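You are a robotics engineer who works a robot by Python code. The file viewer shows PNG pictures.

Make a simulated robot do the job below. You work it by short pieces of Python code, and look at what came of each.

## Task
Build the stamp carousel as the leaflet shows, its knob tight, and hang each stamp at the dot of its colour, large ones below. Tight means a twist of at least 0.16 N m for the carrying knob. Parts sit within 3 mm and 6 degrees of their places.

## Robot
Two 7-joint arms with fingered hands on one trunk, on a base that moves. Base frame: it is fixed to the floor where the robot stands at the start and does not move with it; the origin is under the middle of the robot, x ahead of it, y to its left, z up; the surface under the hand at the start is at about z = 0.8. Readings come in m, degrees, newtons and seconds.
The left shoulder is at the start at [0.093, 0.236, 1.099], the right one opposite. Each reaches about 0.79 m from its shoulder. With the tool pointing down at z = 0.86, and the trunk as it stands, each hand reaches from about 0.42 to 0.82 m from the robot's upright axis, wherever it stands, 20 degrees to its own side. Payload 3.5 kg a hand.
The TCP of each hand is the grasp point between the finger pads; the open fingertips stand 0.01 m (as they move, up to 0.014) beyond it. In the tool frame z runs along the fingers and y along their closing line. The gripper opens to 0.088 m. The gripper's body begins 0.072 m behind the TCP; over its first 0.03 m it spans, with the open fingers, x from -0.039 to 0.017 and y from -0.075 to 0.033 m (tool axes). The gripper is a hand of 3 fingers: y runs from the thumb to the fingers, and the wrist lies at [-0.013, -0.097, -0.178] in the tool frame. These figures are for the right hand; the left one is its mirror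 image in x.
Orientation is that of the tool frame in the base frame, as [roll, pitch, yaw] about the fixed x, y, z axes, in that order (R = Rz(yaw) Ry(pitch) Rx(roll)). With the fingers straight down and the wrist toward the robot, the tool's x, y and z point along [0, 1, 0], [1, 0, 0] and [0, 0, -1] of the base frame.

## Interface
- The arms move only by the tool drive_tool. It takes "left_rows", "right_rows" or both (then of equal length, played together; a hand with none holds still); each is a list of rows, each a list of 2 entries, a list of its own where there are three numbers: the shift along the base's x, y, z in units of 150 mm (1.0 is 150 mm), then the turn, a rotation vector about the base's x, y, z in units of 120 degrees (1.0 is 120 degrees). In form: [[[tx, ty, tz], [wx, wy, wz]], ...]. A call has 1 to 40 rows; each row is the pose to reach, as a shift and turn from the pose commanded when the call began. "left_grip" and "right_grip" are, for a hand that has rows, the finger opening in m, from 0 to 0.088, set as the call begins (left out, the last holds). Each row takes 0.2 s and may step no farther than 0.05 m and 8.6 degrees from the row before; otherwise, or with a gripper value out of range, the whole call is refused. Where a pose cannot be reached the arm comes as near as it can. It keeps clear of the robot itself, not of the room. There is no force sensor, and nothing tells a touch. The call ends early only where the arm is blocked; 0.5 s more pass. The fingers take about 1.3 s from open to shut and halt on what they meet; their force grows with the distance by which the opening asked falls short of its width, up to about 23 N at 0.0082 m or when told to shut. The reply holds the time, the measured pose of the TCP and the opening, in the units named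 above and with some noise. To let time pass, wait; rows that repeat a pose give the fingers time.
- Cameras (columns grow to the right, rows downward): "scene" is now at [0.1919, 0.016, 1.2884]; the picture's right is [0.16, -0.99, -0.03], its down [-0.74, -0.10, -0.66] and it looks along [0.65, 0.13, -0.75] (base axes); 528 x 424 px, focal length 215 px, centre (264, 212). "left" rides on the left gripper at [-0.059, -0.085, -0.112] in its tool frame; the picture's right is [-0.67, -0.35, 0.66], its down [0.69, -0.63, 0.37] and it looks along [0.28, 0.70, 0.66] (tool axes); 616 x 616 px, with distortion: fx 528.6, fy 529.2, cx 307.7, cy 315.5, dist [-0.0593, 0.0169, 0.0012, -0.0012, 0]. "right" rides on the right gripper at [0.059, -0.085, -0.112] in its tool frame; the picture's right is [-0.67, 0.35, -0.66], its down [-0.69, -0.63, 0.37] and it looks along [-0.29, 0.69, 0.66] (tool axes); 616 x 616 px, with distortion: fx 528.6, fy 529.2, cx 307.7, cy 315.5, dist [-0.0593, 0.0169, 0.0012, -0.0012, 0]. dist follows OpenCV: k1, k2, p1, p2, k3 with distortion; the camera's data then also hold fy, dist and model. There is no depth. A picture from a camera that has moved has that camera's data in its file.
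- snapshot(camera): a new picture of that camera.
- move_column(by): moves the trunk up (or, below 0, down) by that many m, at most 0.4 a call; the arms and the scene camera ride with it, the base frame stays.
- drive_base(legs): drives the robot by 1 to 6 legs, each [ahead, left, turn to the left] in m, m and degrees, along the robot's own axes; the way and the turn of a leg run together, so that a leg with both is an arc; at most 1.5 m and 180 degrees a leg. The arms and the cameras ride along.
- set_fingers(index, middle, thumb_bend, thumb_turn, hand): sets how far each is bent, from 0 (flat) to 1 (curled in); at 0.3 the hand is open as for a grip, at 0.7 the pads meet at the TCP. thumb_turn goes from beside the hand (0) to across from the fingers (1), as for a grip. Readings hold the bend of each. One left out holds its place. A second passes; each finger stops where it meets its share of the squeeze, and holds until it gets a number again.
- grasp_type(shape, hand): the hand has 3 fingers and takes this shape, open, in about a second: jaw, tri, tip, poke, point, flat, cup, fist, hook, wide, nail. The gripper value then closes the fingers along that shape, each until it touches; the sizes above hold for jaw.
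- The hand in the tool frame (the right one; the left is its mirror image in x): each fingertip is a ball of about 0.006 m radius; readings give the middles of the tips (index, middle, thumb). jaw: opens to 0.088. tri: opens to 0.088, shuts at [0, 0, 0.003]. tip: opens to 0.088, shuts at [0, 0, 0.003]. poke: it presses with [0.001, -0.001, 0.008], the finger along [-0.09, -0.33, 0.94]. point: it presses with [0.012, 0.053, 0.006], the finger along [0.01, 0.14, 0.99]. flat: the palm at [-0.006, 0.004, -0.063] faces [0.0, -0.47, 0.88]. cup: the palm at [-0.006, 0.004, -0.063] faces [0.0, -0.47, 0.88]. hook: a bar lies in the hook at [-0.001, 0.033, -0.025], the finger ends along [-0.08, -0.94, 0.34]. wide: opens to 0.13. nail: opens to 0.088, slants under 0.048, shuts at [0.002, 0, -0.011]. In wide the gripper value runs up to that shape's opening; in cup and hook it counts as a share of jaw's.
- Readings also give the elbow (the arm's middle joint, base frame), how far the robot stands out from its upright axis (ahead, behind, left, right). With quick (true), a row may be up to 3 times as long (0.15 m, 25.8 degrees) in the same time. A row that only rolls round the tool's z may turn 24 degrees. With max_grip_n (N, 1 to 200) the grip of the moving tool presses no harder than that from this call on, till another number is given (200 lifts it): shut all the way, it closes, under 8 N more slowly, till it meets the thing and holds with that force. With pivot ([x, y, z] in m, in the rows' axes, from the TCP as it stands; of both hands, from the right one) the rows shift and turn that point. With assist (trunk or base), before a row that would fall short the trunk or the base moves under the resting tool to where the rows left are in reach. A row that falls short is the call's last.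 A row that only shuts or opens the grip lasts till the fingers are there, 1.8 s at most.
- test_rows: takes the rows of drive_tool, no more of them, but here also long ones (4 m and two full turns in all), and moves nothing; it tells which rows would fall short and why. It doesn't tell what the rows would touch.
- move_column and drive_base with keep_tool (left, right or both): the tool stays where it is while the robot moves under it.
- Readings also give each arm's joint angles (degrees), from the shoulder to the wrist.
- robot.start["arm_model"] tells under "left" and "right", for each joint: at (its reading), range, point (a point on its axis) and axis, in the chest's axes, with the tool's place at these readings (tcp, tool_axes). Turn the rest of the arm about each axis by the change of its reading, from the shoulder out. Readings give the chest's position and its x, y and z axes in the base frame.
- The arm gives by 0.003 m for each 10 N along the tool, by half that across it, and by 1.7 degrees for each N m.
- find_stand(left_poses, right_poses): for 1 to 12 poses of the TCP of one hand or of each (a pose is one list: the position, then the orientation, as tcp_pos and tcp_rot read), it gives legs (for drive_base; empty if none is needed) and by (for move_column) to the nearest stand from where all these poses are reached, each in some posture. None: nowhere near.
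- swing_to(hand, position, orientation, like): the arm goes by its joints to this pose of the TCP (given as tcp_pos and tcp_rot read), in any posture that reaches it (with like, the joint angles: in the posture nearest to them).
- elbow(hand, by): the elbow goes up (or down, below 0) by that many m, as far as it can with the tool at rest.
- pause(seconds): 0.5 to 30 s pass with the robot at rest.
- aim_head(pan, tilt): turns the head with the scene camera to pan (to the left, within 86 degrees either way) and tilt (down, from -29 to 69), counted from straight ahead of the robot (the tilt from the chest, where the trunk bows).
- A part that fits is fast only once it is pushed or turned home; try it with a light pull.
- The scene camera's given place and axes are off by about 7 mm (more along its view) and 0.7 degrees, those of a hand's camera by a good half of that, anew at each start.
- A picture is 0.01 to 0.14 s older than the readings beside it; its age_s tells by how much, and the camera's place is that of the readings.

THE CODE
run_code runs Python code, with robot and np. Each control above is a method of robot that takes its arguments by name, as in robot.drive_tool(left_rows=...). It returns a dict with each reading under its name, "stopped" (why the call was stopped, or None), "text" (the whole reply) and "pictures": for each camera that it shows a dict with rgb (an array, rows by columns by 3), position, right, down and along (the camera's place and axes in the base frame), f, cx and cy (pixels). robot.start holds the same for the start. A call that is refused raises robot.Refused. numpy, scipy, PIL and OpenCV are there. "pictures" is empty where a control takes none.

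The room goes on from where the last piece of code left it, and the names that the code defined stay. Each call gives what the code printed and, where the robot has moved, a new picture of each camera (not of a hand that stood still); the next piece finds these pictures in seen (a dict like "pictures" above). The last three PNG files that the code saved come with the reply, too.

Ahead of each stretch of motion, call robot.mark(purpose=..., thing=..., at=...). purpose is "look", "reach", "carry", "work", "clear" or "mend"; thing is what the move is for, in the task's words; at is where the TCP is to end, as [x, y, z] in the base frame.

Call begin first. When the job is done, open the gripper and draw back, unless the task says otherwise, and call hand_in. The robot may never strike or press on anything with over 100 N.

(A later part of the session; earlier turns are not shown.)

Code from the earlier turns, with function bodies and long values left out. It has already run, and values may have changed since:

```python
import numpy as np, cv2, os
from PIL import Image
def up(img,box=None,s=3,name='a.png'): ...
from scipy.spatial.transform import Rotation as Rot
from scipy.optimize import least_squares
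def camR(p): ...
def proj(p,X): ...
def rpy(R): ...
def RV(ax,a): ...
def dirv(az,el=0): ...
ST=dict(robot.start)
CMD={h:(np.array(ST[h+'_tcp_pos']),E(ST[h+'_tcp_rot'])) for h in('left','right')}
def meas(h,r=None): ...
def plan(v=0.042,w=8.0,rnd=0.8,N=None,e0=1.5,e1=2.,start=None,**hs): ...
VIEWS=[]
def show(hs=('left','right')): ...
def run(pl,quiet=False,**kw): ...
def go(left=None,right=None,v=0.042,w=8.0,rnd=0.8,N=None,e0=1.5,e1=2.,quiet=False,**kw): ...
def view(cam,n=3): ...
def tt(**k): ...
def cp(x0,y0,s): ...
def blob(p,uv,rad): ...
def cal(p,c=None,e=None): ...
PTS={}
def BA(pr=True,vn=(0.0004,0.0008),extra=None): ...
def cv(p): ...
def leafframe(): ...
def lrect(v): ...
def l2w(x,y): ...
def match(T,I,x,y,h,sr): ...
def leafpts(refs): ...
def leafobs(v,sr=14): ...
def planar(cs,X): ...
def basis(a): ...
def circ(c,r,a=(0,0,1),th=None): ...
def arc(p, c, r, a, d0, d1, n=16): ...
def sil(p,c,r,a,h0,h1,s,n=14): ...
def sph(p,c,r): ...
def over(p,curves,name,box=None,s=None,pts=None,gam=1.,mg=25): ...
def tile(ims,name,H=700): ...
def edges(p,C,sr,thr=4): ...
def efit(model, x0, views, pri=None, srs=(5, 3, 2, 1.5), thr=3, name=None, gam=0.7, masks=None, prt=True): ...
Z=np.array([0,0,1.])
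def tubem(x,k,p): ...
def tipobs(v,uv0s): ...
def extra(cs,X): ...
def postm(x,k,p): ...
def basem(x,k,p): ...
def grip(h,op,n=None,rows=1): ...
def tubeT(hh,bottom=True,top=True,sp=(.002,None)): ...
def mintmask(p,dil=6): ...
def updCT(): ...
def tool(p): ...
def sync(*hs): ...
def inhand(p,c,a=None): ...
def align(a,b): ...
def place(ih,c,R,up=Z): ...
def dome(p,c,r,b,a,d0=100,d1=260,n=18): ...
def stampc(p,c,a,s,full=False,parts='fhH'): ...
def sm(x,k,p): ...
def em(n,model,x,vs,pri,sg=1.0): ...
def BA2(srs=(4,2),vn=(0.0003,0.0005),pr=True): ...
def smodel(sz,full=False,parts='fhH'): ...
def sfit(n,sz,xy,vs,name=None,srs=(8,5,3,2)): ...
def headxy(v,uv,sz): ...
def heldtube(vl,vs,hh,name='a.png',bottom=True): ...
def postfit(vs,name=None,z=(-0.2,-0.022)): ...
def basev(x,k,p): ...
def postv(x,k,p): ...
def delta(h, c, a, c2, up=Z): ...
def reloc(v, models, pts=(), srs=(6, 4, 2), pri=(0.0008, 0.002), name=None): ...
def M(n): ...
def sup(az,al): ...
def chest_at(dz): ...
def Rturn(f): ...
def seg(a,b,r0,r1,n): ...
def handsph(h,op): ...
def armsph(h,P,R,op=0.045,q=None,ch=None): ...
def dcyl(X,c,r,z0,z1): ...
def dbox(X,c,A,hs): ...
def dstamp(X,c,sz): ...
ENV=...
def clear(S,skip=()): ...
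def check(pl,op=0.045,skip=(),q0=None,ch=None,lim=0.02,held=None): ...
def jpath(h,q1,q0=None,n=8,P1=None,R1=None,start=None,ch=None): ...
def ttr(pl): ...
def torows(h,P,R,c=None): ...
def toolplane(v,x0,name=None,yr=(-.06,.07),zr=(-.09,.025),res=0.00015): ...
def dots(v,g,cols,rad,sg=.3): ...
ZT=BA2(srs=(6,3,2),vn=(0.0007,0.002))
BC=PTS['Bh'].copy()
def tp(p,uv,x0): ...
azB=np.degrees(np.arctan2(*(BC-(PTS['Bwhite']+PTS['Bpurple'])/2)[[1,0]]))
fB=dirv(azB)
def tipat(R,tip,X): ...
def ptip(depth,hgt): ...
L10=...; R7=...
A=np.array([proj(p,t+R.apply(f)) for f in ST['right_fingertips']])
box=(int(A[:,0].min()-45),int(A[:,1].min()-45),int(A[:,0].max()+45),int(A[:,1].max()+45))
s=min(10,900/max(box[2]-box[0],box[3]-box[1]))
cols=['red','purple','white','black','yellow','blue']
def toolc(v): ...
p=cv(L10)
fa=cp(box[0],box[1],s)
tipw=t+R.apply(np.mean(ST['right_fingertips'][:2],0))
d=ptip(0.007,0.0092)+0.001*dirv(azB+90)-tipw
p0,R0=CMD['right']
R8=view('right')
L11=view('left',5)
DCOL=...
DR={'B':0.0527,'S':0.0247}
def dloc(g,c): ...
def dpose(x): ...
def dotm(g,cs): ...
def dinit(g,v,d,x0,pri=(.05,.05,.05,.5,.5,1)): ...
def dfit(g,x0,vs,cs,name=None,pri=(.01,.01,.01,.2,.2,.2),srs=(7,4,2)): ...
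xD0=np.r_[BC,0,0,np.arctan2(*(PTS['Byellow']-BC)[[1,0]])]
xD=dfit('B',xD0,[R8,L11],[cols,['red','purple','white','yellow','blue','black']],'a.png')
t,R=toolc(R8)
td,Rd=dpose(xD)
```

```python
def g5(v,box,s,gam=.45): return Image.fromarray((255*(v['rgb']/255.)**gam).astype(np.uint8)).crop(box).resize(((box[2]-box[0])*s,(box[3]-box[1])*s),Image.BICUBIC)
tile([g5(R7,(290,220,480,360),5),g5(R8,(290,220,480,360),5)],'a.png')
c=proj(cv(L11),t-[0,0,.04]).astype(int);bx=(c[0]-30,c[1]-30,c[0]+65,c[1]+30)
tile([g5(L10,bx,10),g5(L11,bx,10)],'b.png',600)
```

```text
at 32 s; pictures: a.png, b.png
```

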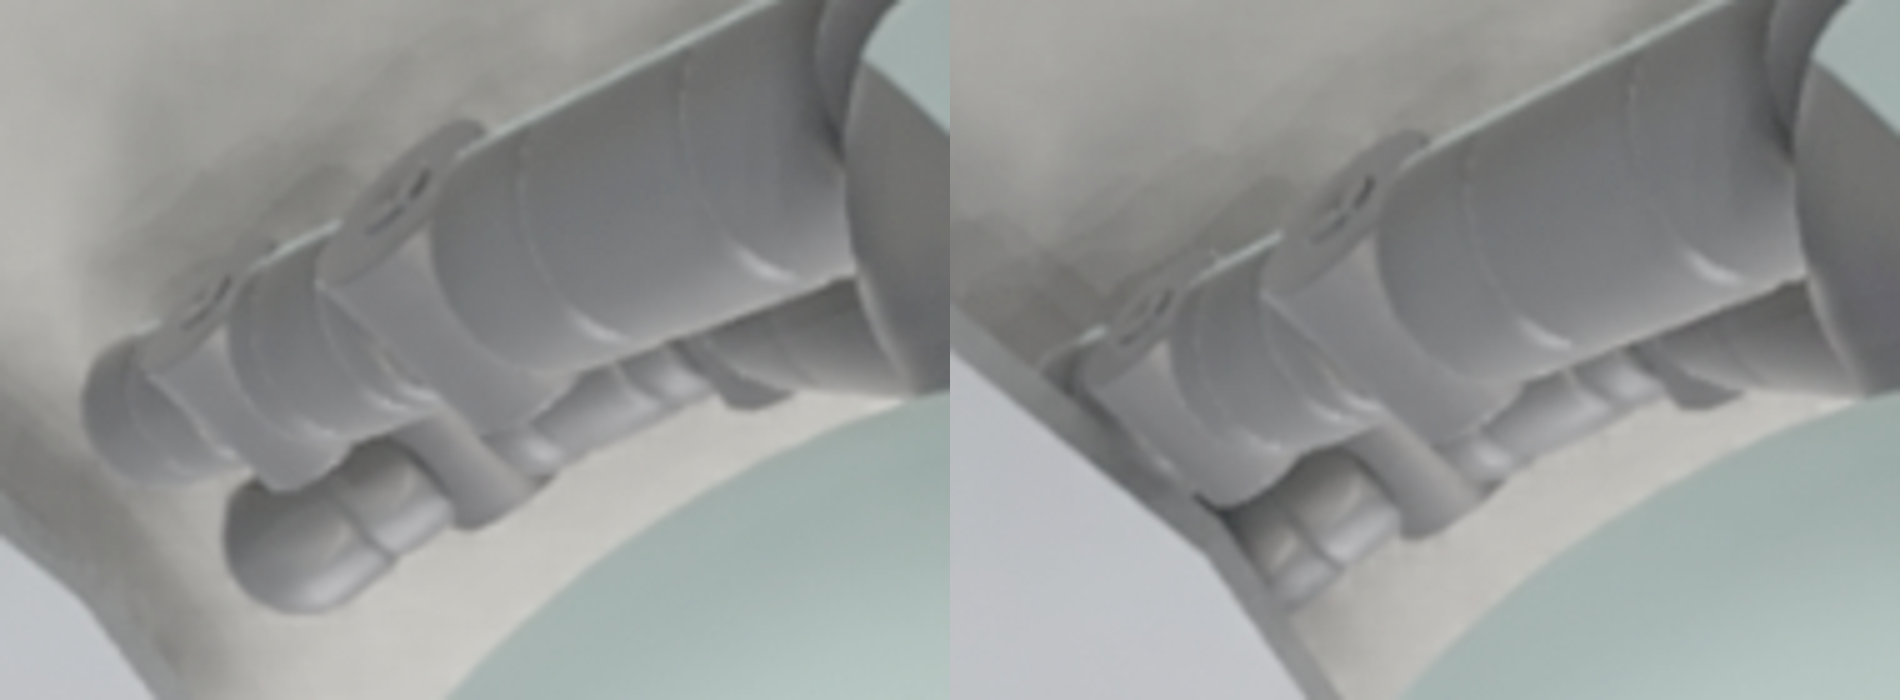

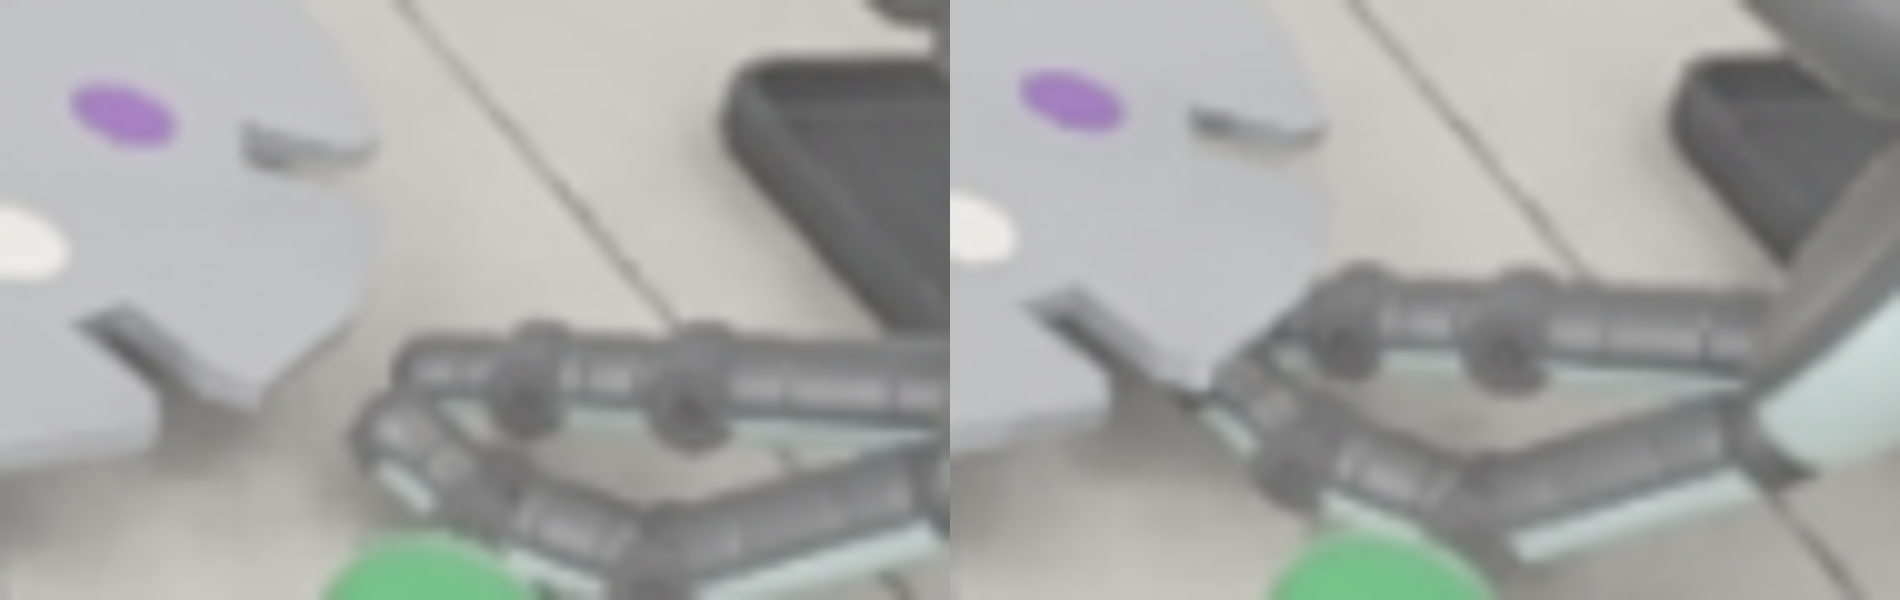

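```python
p0,R0=CMD['right']
r=go(right=[(p0+0.017*fB+[0,0,0.0005],None)],N=3,e0=.5,e1=.5,right_grip=0.064)
R9=view('right');L12=view('left',3);L12['e']=L10['e']
Image.fromarray(L12['rgb']).crop((200,180,480,400)).resize((1120,880),Image.BICUBIC).save('b.png')
print(ST['right_fingertips'])
```

```text
3 rows
right [ 0.6903 -0.2183  0.8553] [-97.2, -0.2, -63.0] open 0.0441 err mm [ 1.  -1.8 -1.3] deg [-0.27  0.09  0.31] q [51.7, 43.8, -48.2, 69.9, -131.2, 41.8, -6.9] elb [0.2774, -0.3939, 1.0295]
t 32.8 chest [0.0082, -0.0002, 1.169] [ 0.993  0.    -0.12 ] base [0.0009, -0.0033, -0.0]
[[0.0057, 0.0291, 0.006], [-0.0085, 0.0313, 0.0022], [0.0009, -0.013, 0.0026]]
at 33 s; pictures: scene, right, b.png
```

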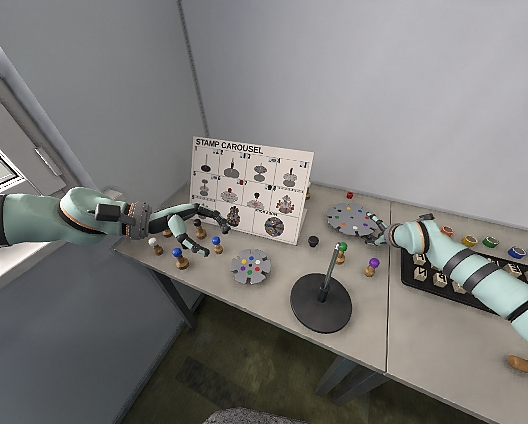

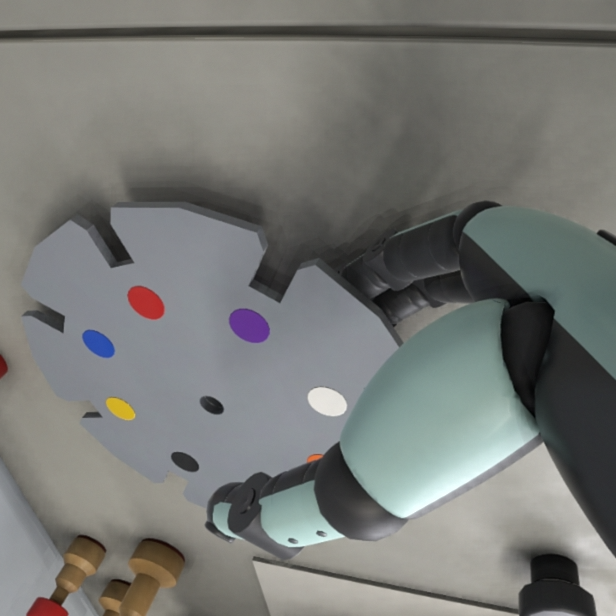

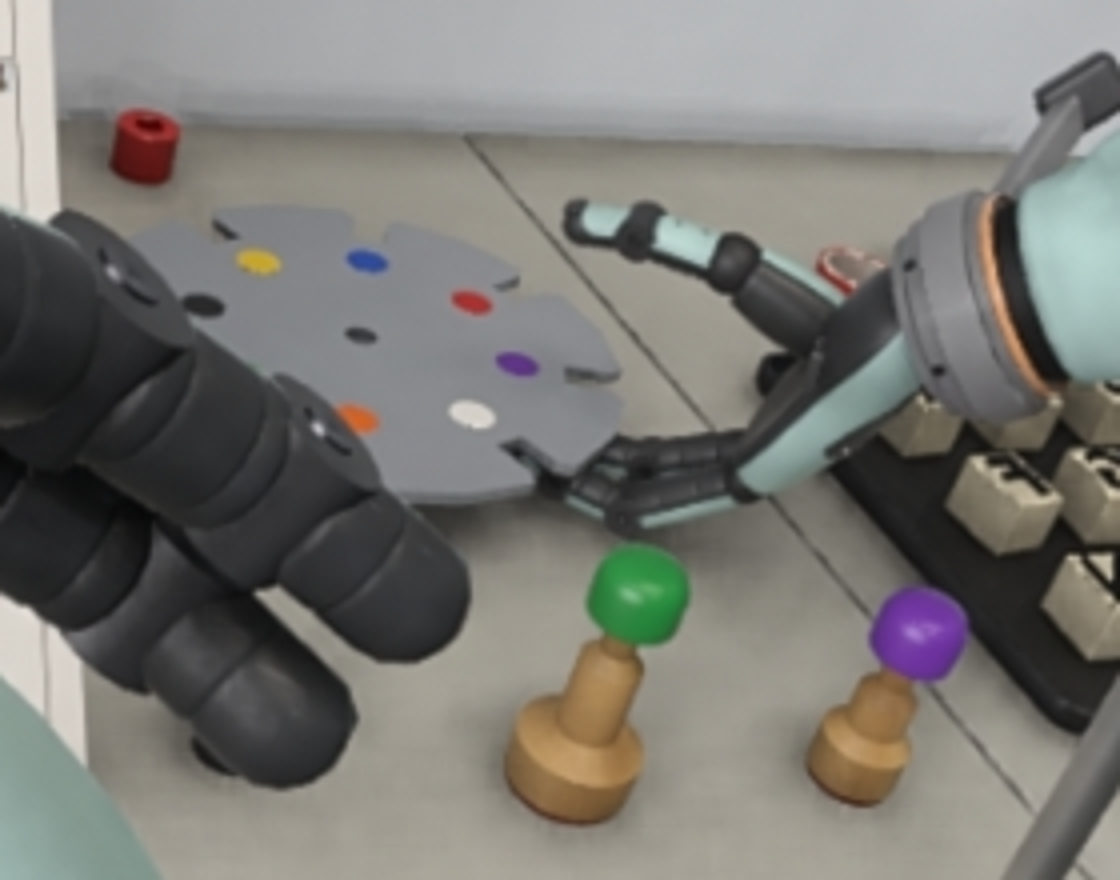

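```python
print(r['text'][:1500])
d={c:blob(R9,uv,17) for c,uv in dict(red=(146,302),purple=(249,325),white=(327,401),blue=(98,343),yellow=(120,408),black=(185,461)).items()}
R9['e']=R8['e'].copy();reloc(R9,[M('st_Lwhite')])
xD=dinit('B',R9,d,xD);xD=dfit('B',xD,[R9,L12],[cols,['red','purple','white','yellow','blue']],'a.png')
def relf(v,xD):
    t,R=toolc(v);td,Rd=dpose(xD)
    for f in ST[v['cam']+'_fingertips']: W=t+R.apply(f);l=Rd.inv().apply(W-td);print('height',round((W[2]-ZT)*1e3,1),'disc frame z',round(l[2]*1e3,1),'r',round(np.hypot(*l[:2])*1e3,1))
    print('disc in tool',R.inv().apply(td-t),'normal',R.inv().apply(Rd.apply(Z)))
relf(R9,xD);t,R=toolc(R9)
over(cv(R9),[sph(cv(R9),t+R.apply(f),.006) for f in ST['right_fingertips']],'b.png',mg=60);
```

```text
t: 32.8
left_tcp_pos: [0.3902, 0.1606, 1.0697]
left_tcp_rot: [179.9, 60.4, 71.7]
left_opening: 0.0476
left_shape: jaw
left_bend: [0.48, 0.48, 0.49, 1.0]
left_fingertips: [[-0.0052, 0.0309, 0.0028], [0.0085, 0.0301, 0.0031], [0.0007, -0.0314, 0.0017]]
left_joint angles: [100.9, 99.2, -109.6, 129.9, -1.9, 21.4, 146.1]
left_elbow: [0.148, 0.5133, 1.2706]
right_tcp_pos: [0.6903, -0.2183, 0.8553]
right_tcp_rot: [-97.2, -0.2, -63.0]
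right_opening: 0.0441
right_shape: jaw
right_bend: [0.47, 0.48, 0.64, 1.0]
right_fingertips: [[0.0057, 0.0291, 0.006], [-0.0085, 0.0313, 0.0022], [0.0009, -0.013, 0.0026]]
right_joint angles: [51.7, 43.8, -48.2, 69.9, -131.2, 41.8, -6.9]
right_elbow: [0.2774, -0.3939, 1.0295]
right joints allow a turn about the tool's z of: [70.0, -20.0]
trunk travel left (down, up): [-0.245, 0.21]
robot x, y, heading: [0.0009, -0.0033, -0.0]
stands out: [0.706, 0.23, 0.59, 0.469]
chest position: [0.0082, -0.0002, 1.169]
chest axes: [[0.9928, 0.0, -0.1195], [0.0, 1.0, -0.0004], [0.1195, 0.0004, 0.9928]]
head pan, tilt: [9.2, 36.5]
reloc 29 [-0.5 -0.8  0. ] [ 0.11 -0.07  0.05] med 0.20
fit [ 0.7487 -0.1845  0.8217 -0.0244  0.0495  0.0732] sd [0.1  0.08 0.09 1.41 1.24 1.06] n 220 med 0.23 inl 0.83
  disc [ 0.7487 -0.1845  0.8217] tilt [-1.4   2.83] yaw 4.2
height 26.4 disc frame z 0.5 r 65.7
height 24.6 disc frame z -1.5 r 69.2
height 68.5 disc frame z 42.7 r 65.7
disc in tool [-0.0033  0.0251  0.071 ] normal [ 0.0053 -0.9976 -0.0684]
at 33 s; pictures: a.png, b.png
```

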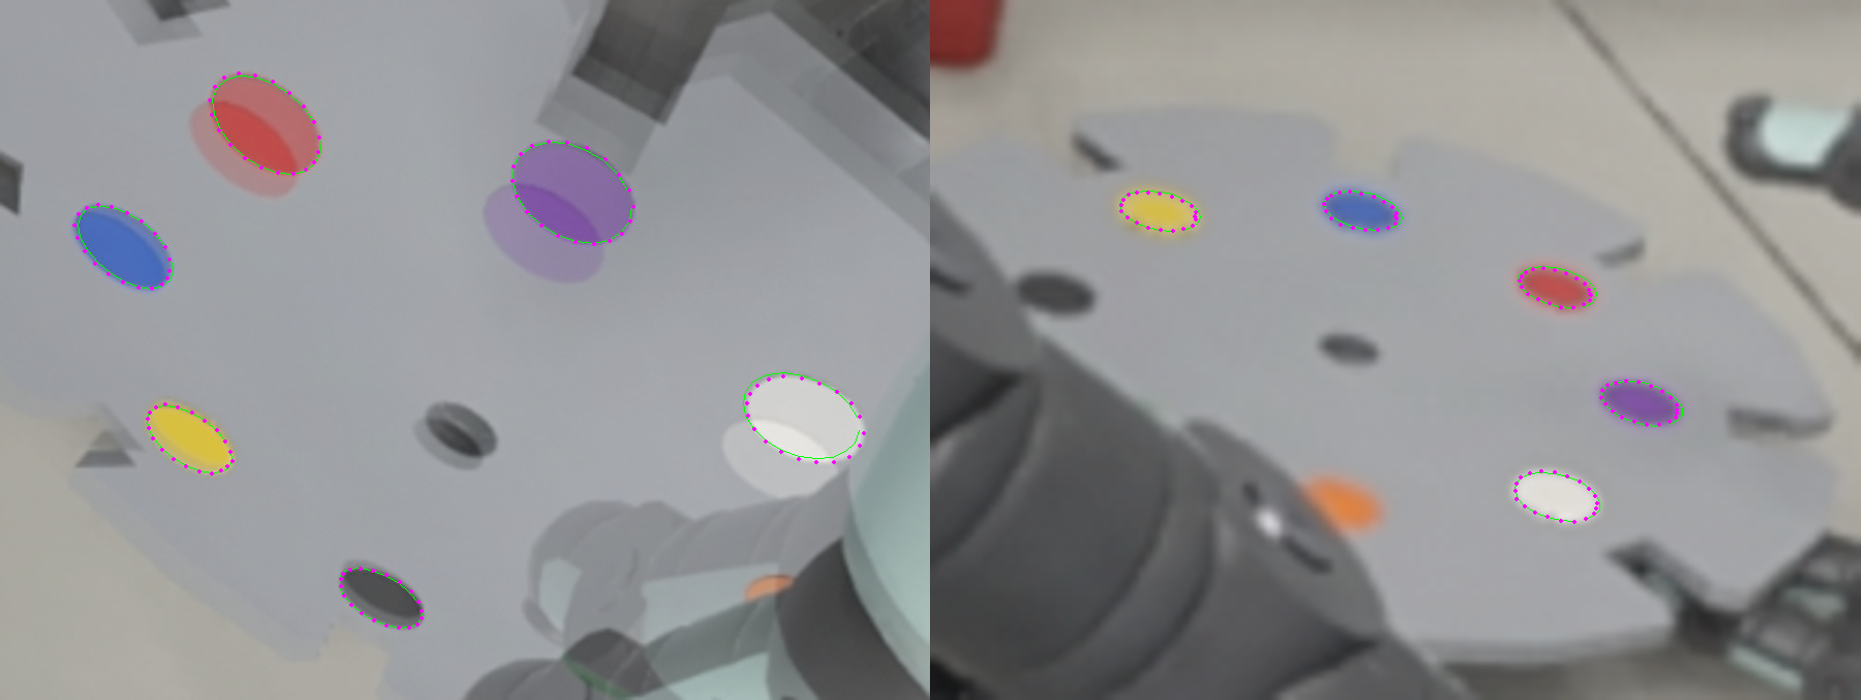

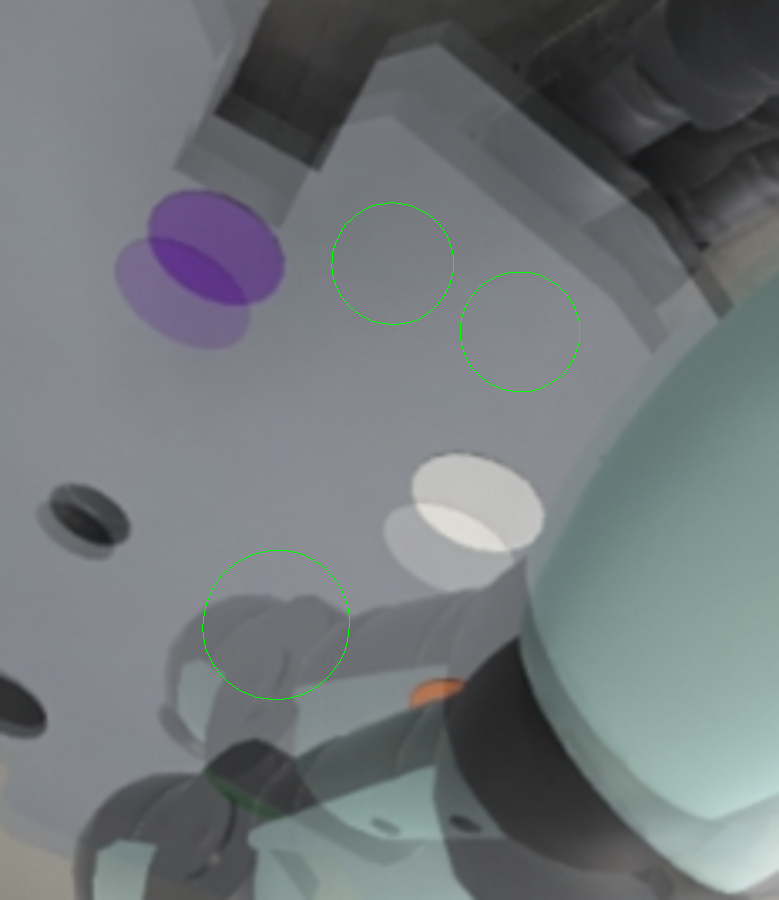

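```python
rr=robot.snapshot(camera='right');print({k:v for k,v in rr.items() if k!='pictures'},rr['pictures']['right']['age_s'])
a=rr['pictures']['right']['rgb'];b=robot.snapshot(camera='right')['pictures']['right']['rgb'];c=robot.snapshot(camera='left')['pictures']['left']['rgb']
tile([Image.fromarray(a),Image.fromarray(b),Image.fromarray(c).crop((230,180,480,400))],'a.png',616)
print(open('now.json').read()[:1500])
```

```text
{'stopped': None, 'text': 'taken', 'taken': ''} 0.098
{"scene": "pics/197_scene", "right": "pics/197_right", "left": "pics/197_left"}
at 33 s; pictures: a.png
```

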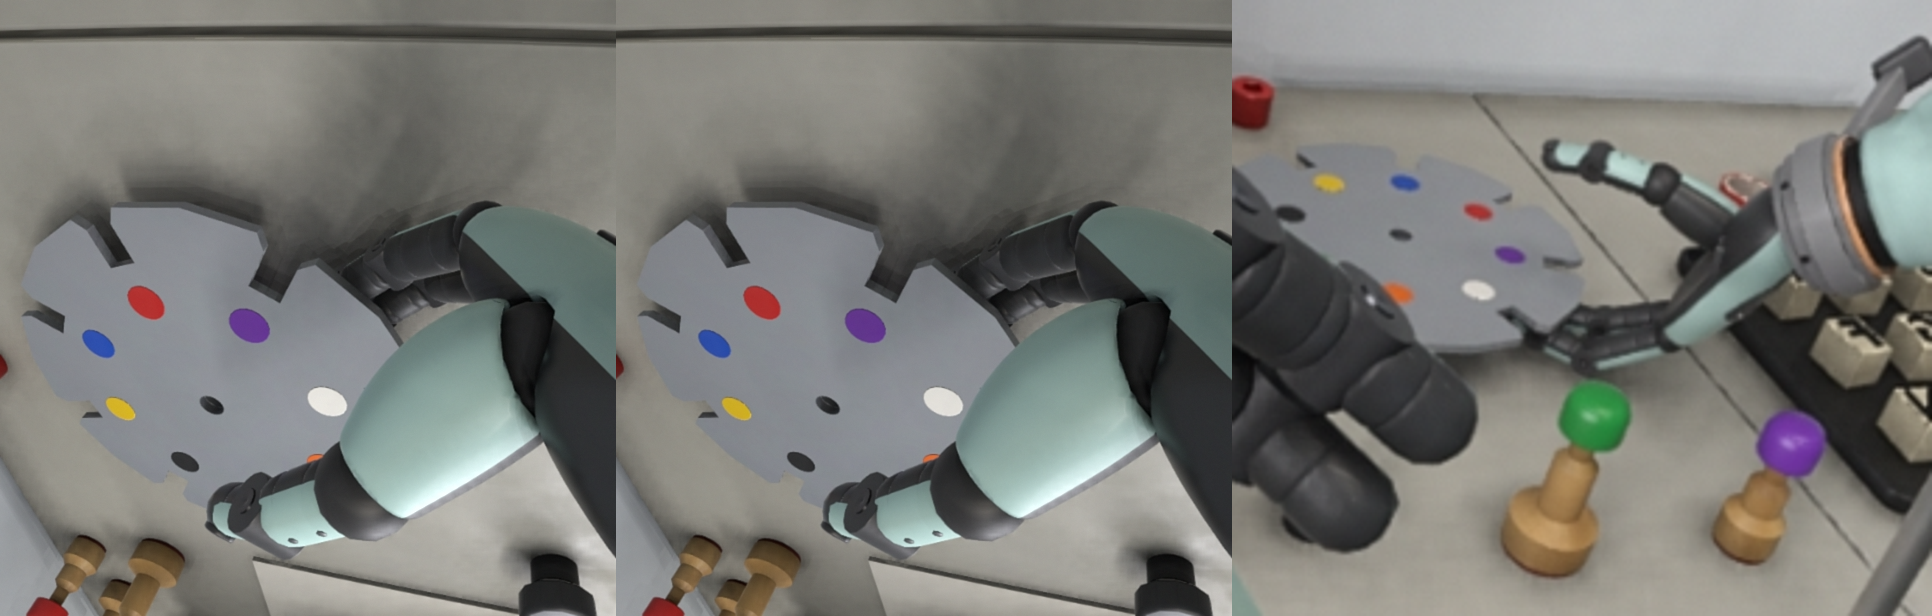

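```python
r=grip('right',0.0,200)
def view(cam,n=3):
    ps=[robot.snapshot(camera=cam)['pictures'][cam] for i in range(n)]
    ok=[q for q in ps if np.percentile(np.abs(cv2.GaussianBlur(q['rgb'].astype(np.float32)-ps[-1]['rgb'],(0,0),1.2)),99.95)<12]
    if len(ok)<n: print('  (moving:',cam,len(ok),'of',n,'alike)')
    p=dict(ps[-1]);p['rgb']=np.mean([q['rgb'] for q in ok],0).round().astype(np.uint8)
    p['cam']=cam;p['id']=len(VIEWS);p['st']=dict(ST);VIEWS.append(p);return p
R10=view('right',4);L13=view('left');L13['e']=L10['e'];print(ST['right_bend']);show(('right',))
Image.fromarray(L13['rgb']).crop((200,180,480,400)).resize((1120,880),Image.BICUBIC).save('b.png')
```

```text
t 38.0 opening 0.0128 [[0.0049, 0.0268, 0.0032], [-0.0092, 0.0252, 0.0032], [0.0022, 0.0147, -0.0036]] None
  (moving: right 3 of 4 alike)
[0.52, 0.52, 0.7, 1.0]
right [ 0.6903 -0.2184  0.8552] [-97.3, -0.2, -63.1] open 0.0128 err mm [ 1.  -1.9 -1.4] deg [-0.31  0.18  0.21] q [51.8, 43.9, -48.3, 69.9, -131.3, 42.0, -6.9] elb [0.2774, -0.3939, 1.0295]
t 38.0 chest [0.0083, -0.0003, 1.169] [ 0.993 -0.    -0.12 ] base [0.0009, -0.0033, -0.0]
at 38 s; pictures: scene, right, b.png
```

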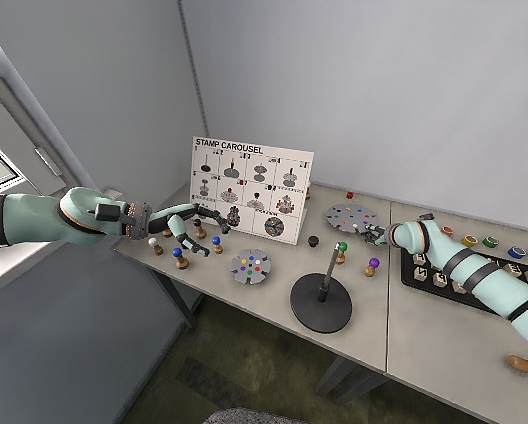

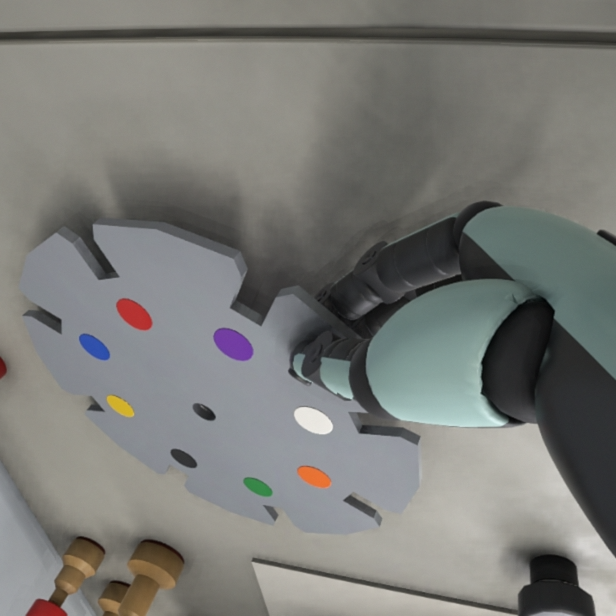

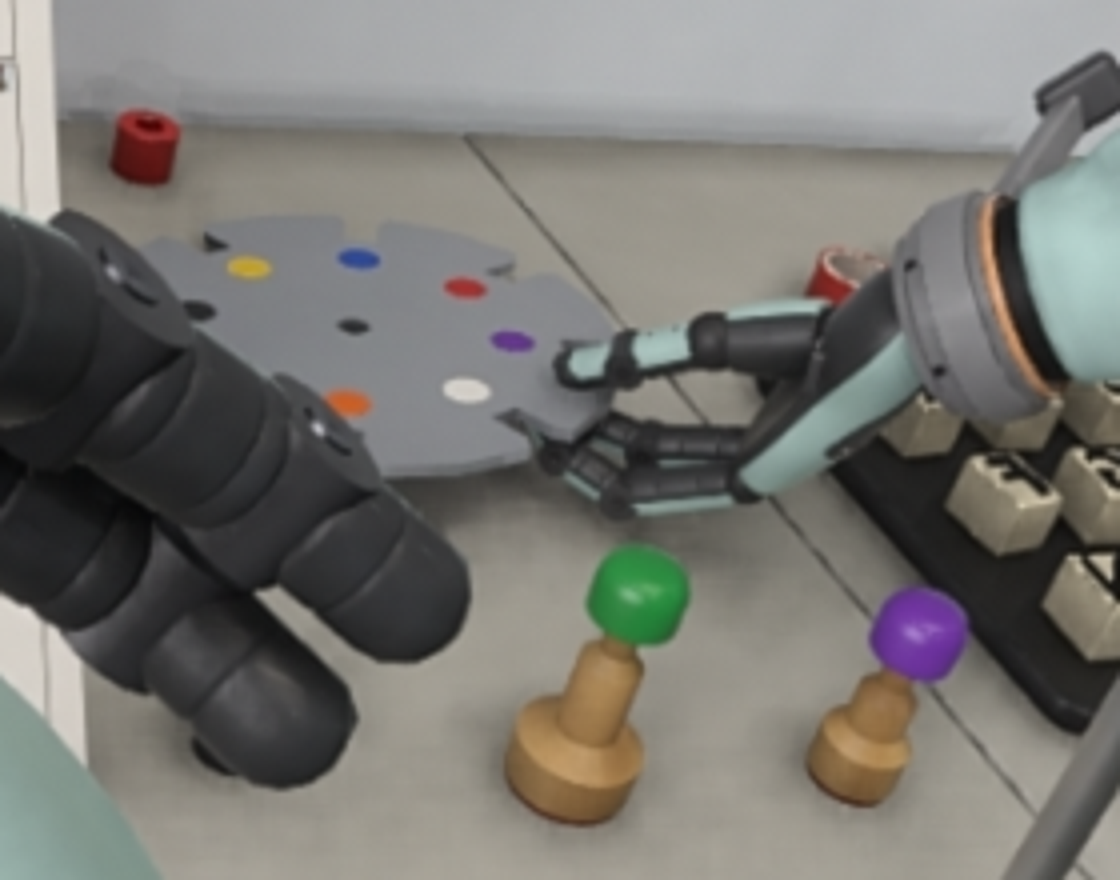

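```python
R10['e']=R9['e'].copy()
d={c:blob(R10,uv,17) for c,uv in dict(red=(134,314),purple=(233,344),white=(313,420),blue=(94,347),yellow=(120,406),black=(183,458),green=(257,486),orange=(314,476)).items()}
xD=dinit('B',R10,d,xD);xD=dfit('B',xD,[R10],DCOL['B']);relf(R10,xD)
p0,R0=CMD['right']
robot.mark(purpose='carry',thing='large disc',at=[0.41,-0.135,1.09])
r=go(right=[(p0+[0,0,0.045],RV(dirv(azB-90),8)*R0)],N=5,e0=2,e1=2)
R11=view('right',4);L14=view('left');L14['e']=L10['e'];print(ST['right_fingertips'],ST['right_bend'])
Image.fromarray(L14['rgb']).crop((200,150,480,370)).resize((1120,880),Image.BICUBIC).save('b.png')
```

```text
fit [ 0.7517 -0.1845  0.8247 -0.0779  0.1508  0.0703] sd [0.14 0.13 0.14 0.89 0.97 1.  ] n 160 med 0.19 inl 0.96
  disc [ 0.7517 -0.1845  0.8247] tilt [-4.46  8.64] yaw 4.0
height 28.9 disc frame z -8.3 r 69.9
height 30.4 disc frame z -6.7 r 69.9
height 41.7 disc frame z 3.5 r 77.0
disc in tool [-0.0028  0.0215  0.073 ] normal [ 0.003  -0.999   0.0438]
5 rows
right [ 0.6914 -0.2174  0.9012] [-89.2, 0.2, -63.3] open 0.0118 err mm [ 2.1 -0.9 -0.4] deg [0.09 0.27 0.01] q [49.0, 46.6, -43.6, 77.2, -134.2, 38.3, -2.2] elb [0.2658, -0.4107, 1.0294]
t 39.3 chest [0.0086, -0.0004, 1.169] [ 0.993  0.    -0.12 ] base [0.0009, -0.0033, -0.0]
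  (moving: right 2 of 4 alike)
  (moving: left 2 of 3 alike)
[[0.0047, 0.0259, 0.004], [-0.0085, 0.0247, 0.0027], [0.0017, 0.0119, -0.0016]] [0.52, 0.52, 0.7, 1.0]
at 39 s; pictures: scene, right, b.png
```

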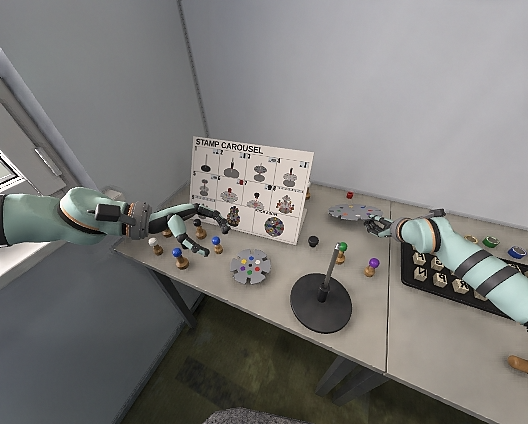

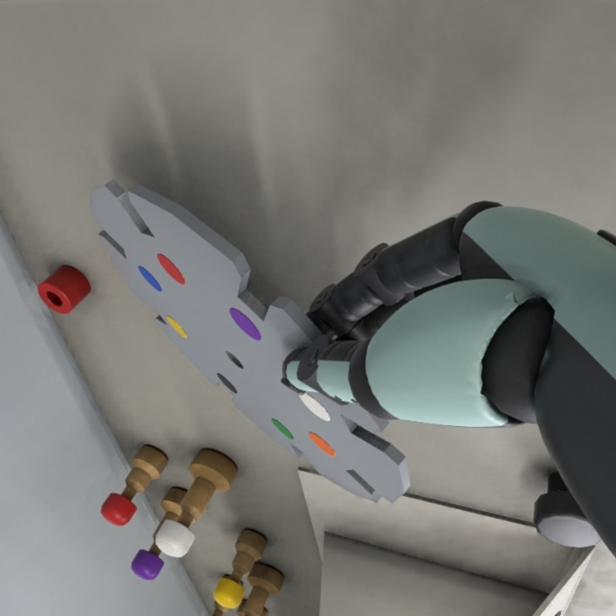

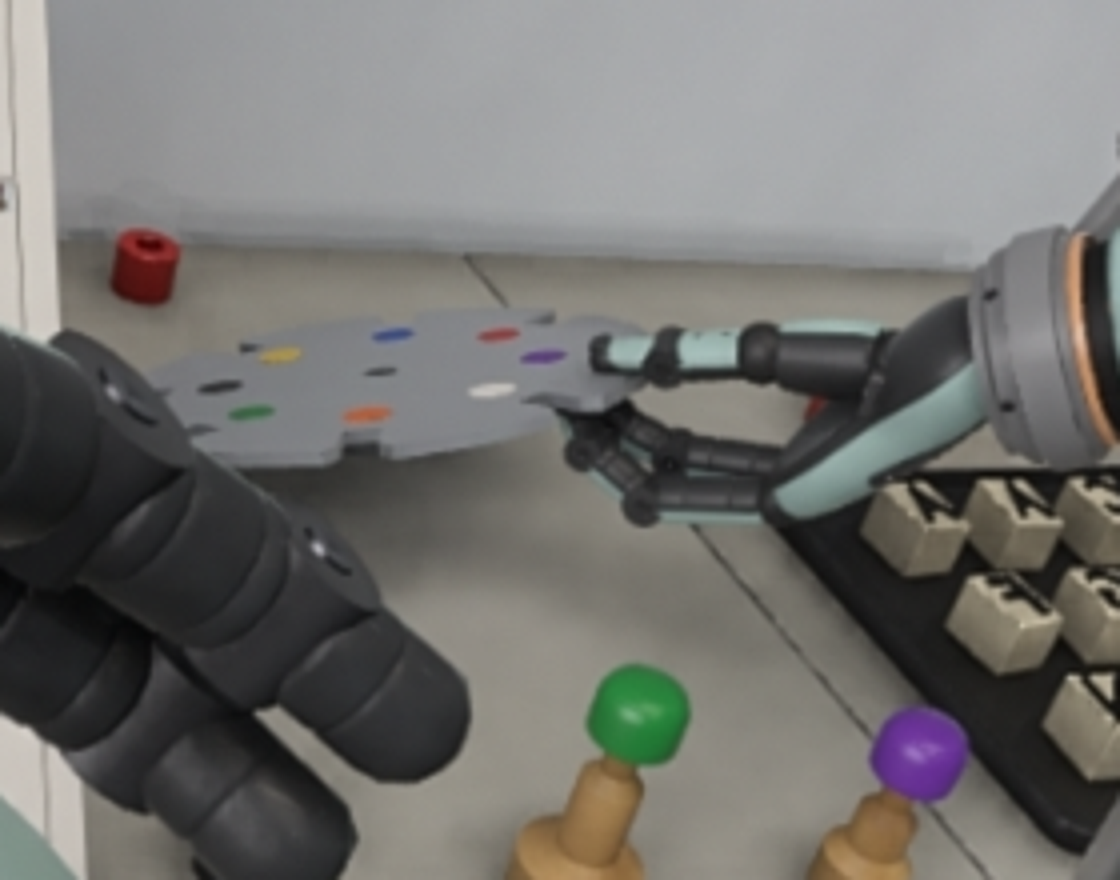

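```python
R11=view('right',4);L14=view('left');L14['e']=L10['e']
reloc(R11,[M('st_Lwhite')])
d={c:blob(R11,uv,13) for c,uv in dict(red=(171,268),purple=(245,323),blue=(150,278),yellow=(176,326),black=(227,383),green=(283,428),orange=(321,444)).items()}
xD=dinit('B',R11,d,xD);xD=dfit('B',xD,[R11,L14],[list(d),DCOL['B']],'a.png',srs=(4,3,2));relf(R11,xD)
td,Rd=dpose(xD);print('lowest rim',(circ(td-.004*Rd.apply(Z),.09,Rd.apply(Z))[:,2].min()-ZT)*1e3,'hub',(circ(td-.022*Rd.apply(Z),.015,Rd.apply(Z))[:,2].min()-ZT)*1e3)
up(R11['rgb'],(230,250,430,450),5,'b.png')
```

```text
(moving: right 1 of 4 alike)
reloc 35 [ 0.2 -0.3  1.1] [0.43 0.05 0.  ] med 0.32
fit [ 0.7515 -0.1863  0.8513 -0.1091  0.4326  0.0139] sd [0.11 0.1  0.09 0.72 0.76 1.45] n 300 med 0.18 inl 0.96
  disc [ 0.7515 -0.1863  0.8513] tilt [-6.25 24.79] yaw 0.8
height 73.3 disc frame z -7.2 r 67.2
height 74.5 disc frame z -7.9 r 69.1
height 87.3 disc frame z 2.7 r 78.1
disc in tool [-0.      0.0477  0.0678] normal [ 0.0932 -0.8994  0.4271]
lowest rim 9.52712866824501 hub 25.622047132413115
at 39 s; pictures: a.png, b.png
```

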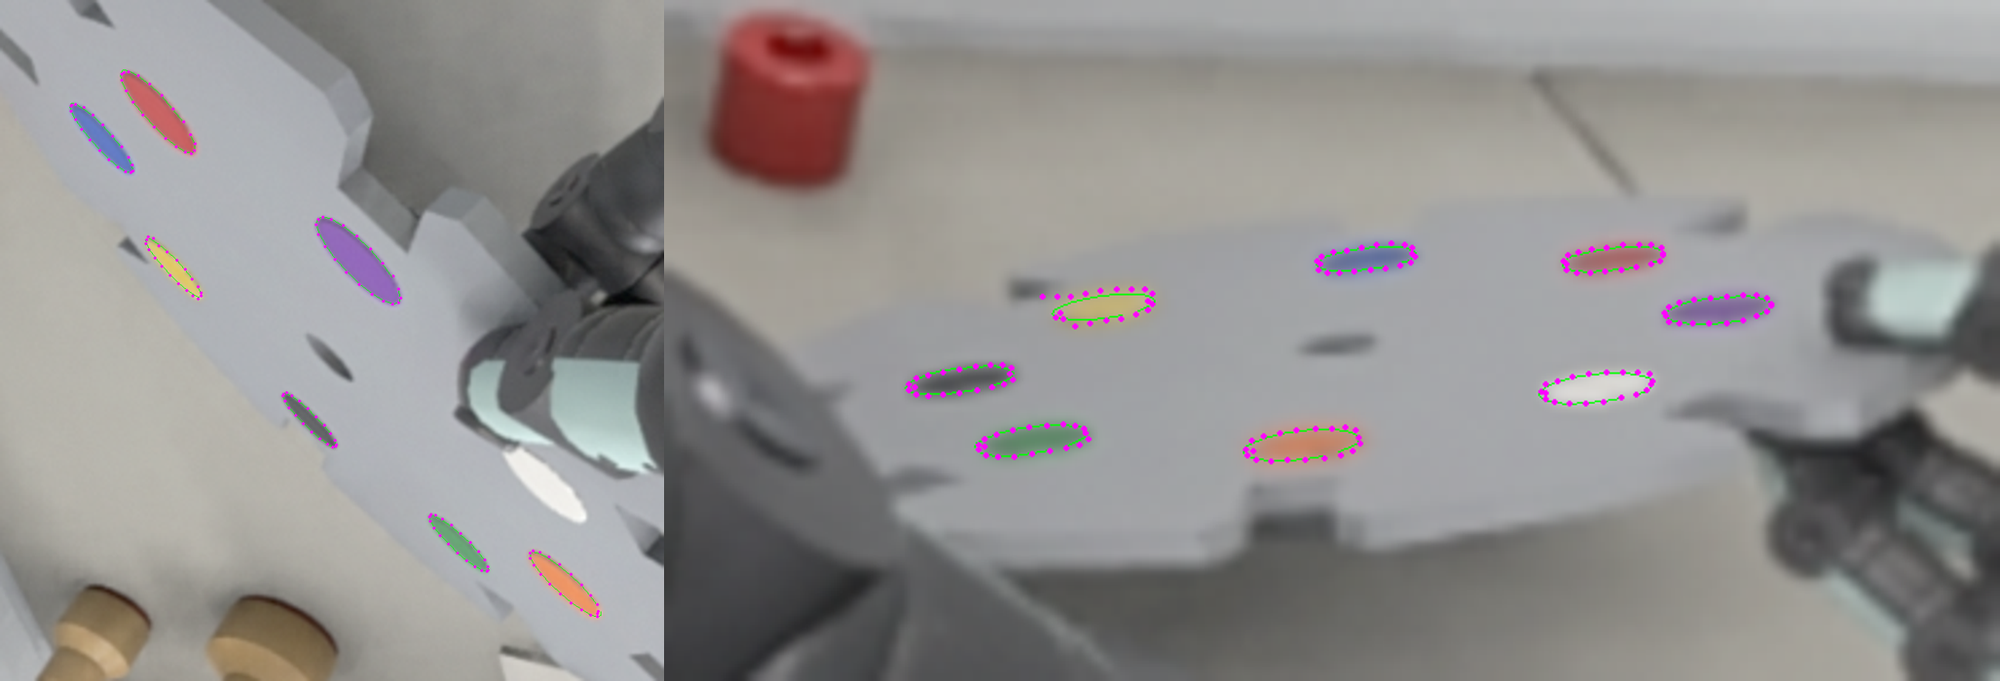

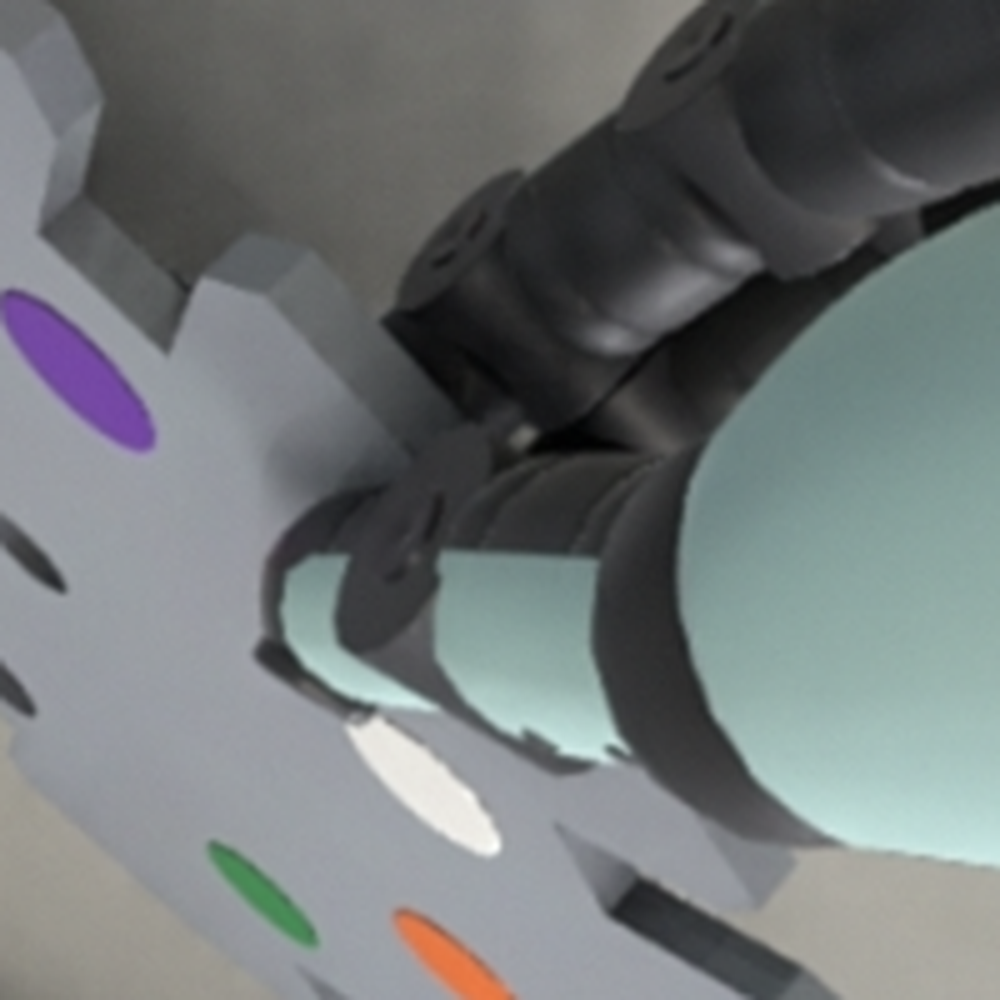

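```python
def ihdisc(v,xD):
    t,R=toolc(v);td,Rd=dpose(xD);return R.inv().apply(td-t),R.inv().apply(Rd.apply(Z))
IHD=ihdisc(R11,xD)
p0,R0=CMD['right']
tg,Rg=place(IHD,[0.715,-0.19,0.93],R0)
def discsph(ih,Rr=0.09):
    u,w,a=basis(ih[1]);P=[np.c_[circ(ih[0]-.002*a,r_,a,np.linspace(0,2*np.pi,n)),np.full(n,.004)] for r_,n in((Rr-.003,40),(Rr*.7,30),(Rr*.4,16))]
    return np.concatenate(P+[np.array([[*(ih[0]-.012*a),.012]])])
ENV.pop('discB')
pl=plan(right=[(tg,Rg)],v=0.02,w=5,e0=2,e1=3);ok=ttr(pl);check(pl,.004,held={'right':discsph(IHD)});print(tg,rpy(Rg))
if ok:
    r=run(pl);R12=view('right',4);L15=view('left');L15['e']=L10['e'];print(ST['right_fingertips'],ST['right_bend'])
    def dpred(v,xprev,vprev):
        t0,R0=tool(vprev);t1,R1=tool(v);dR=R1*R0.inv();td,Rd=dpose(xprev);return dx(t1+dR.apply(td-t0),dR*Rd)
    def dx(t,R):
        al=align(Z,R.apply(Z));return np.r_[t,al.as_rotvec()[:2],(al.inv()*R).as_rotvec()[2]]
    xq=dpred(R12,xD,R11)
    tile([over(cv(v),dotm('B',DCOL['B'])(xq,0,None),None,mg=60) for v in(R12,L15)],'a.png')
```

```text
8 rows: every row is in reach
right 8 rows ikerr 0.0001 margin [ 91.  54. 101.  54.  17. 129. 147.] end [  25.   31.  -14.   90. -139.   26.  -25.] {'table': (18, 0)}
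[ 0.6407 -0.224   0.9439] [-64.5972  -5.3469 -64.4692]
8 rows
right [ 0.6425 -0.2238  0.9426] [-64.7, -5.5, -64.5] open 0.0128 err mm [ 1.8  0.2 -1.3] deg [-0.18  0.03 -0.04] q [28.1, 40.2, -24.3, 91.0, -150.1, 18.4, 0.4] elb [0.1864, -0.4125, 0.9565]
t 41.4 chest [0.0085, -0.0004, 1.1685] [ 0.993 -0.    -0.12 ] base [0.0009, -0.0033, -0.0]
  (moving: right 3 of 4 alike)
  (moving: left 2 of 3 alike)
[[0.0052, 0.0269, 0.0046], [-0.0093, 0.0266, 0.0019], [0.0028, 0.0126, -0.0024]] [0.51, 0.52, 0.7, 1.0]
at 41 s; pictures: scene, right, a.png
```

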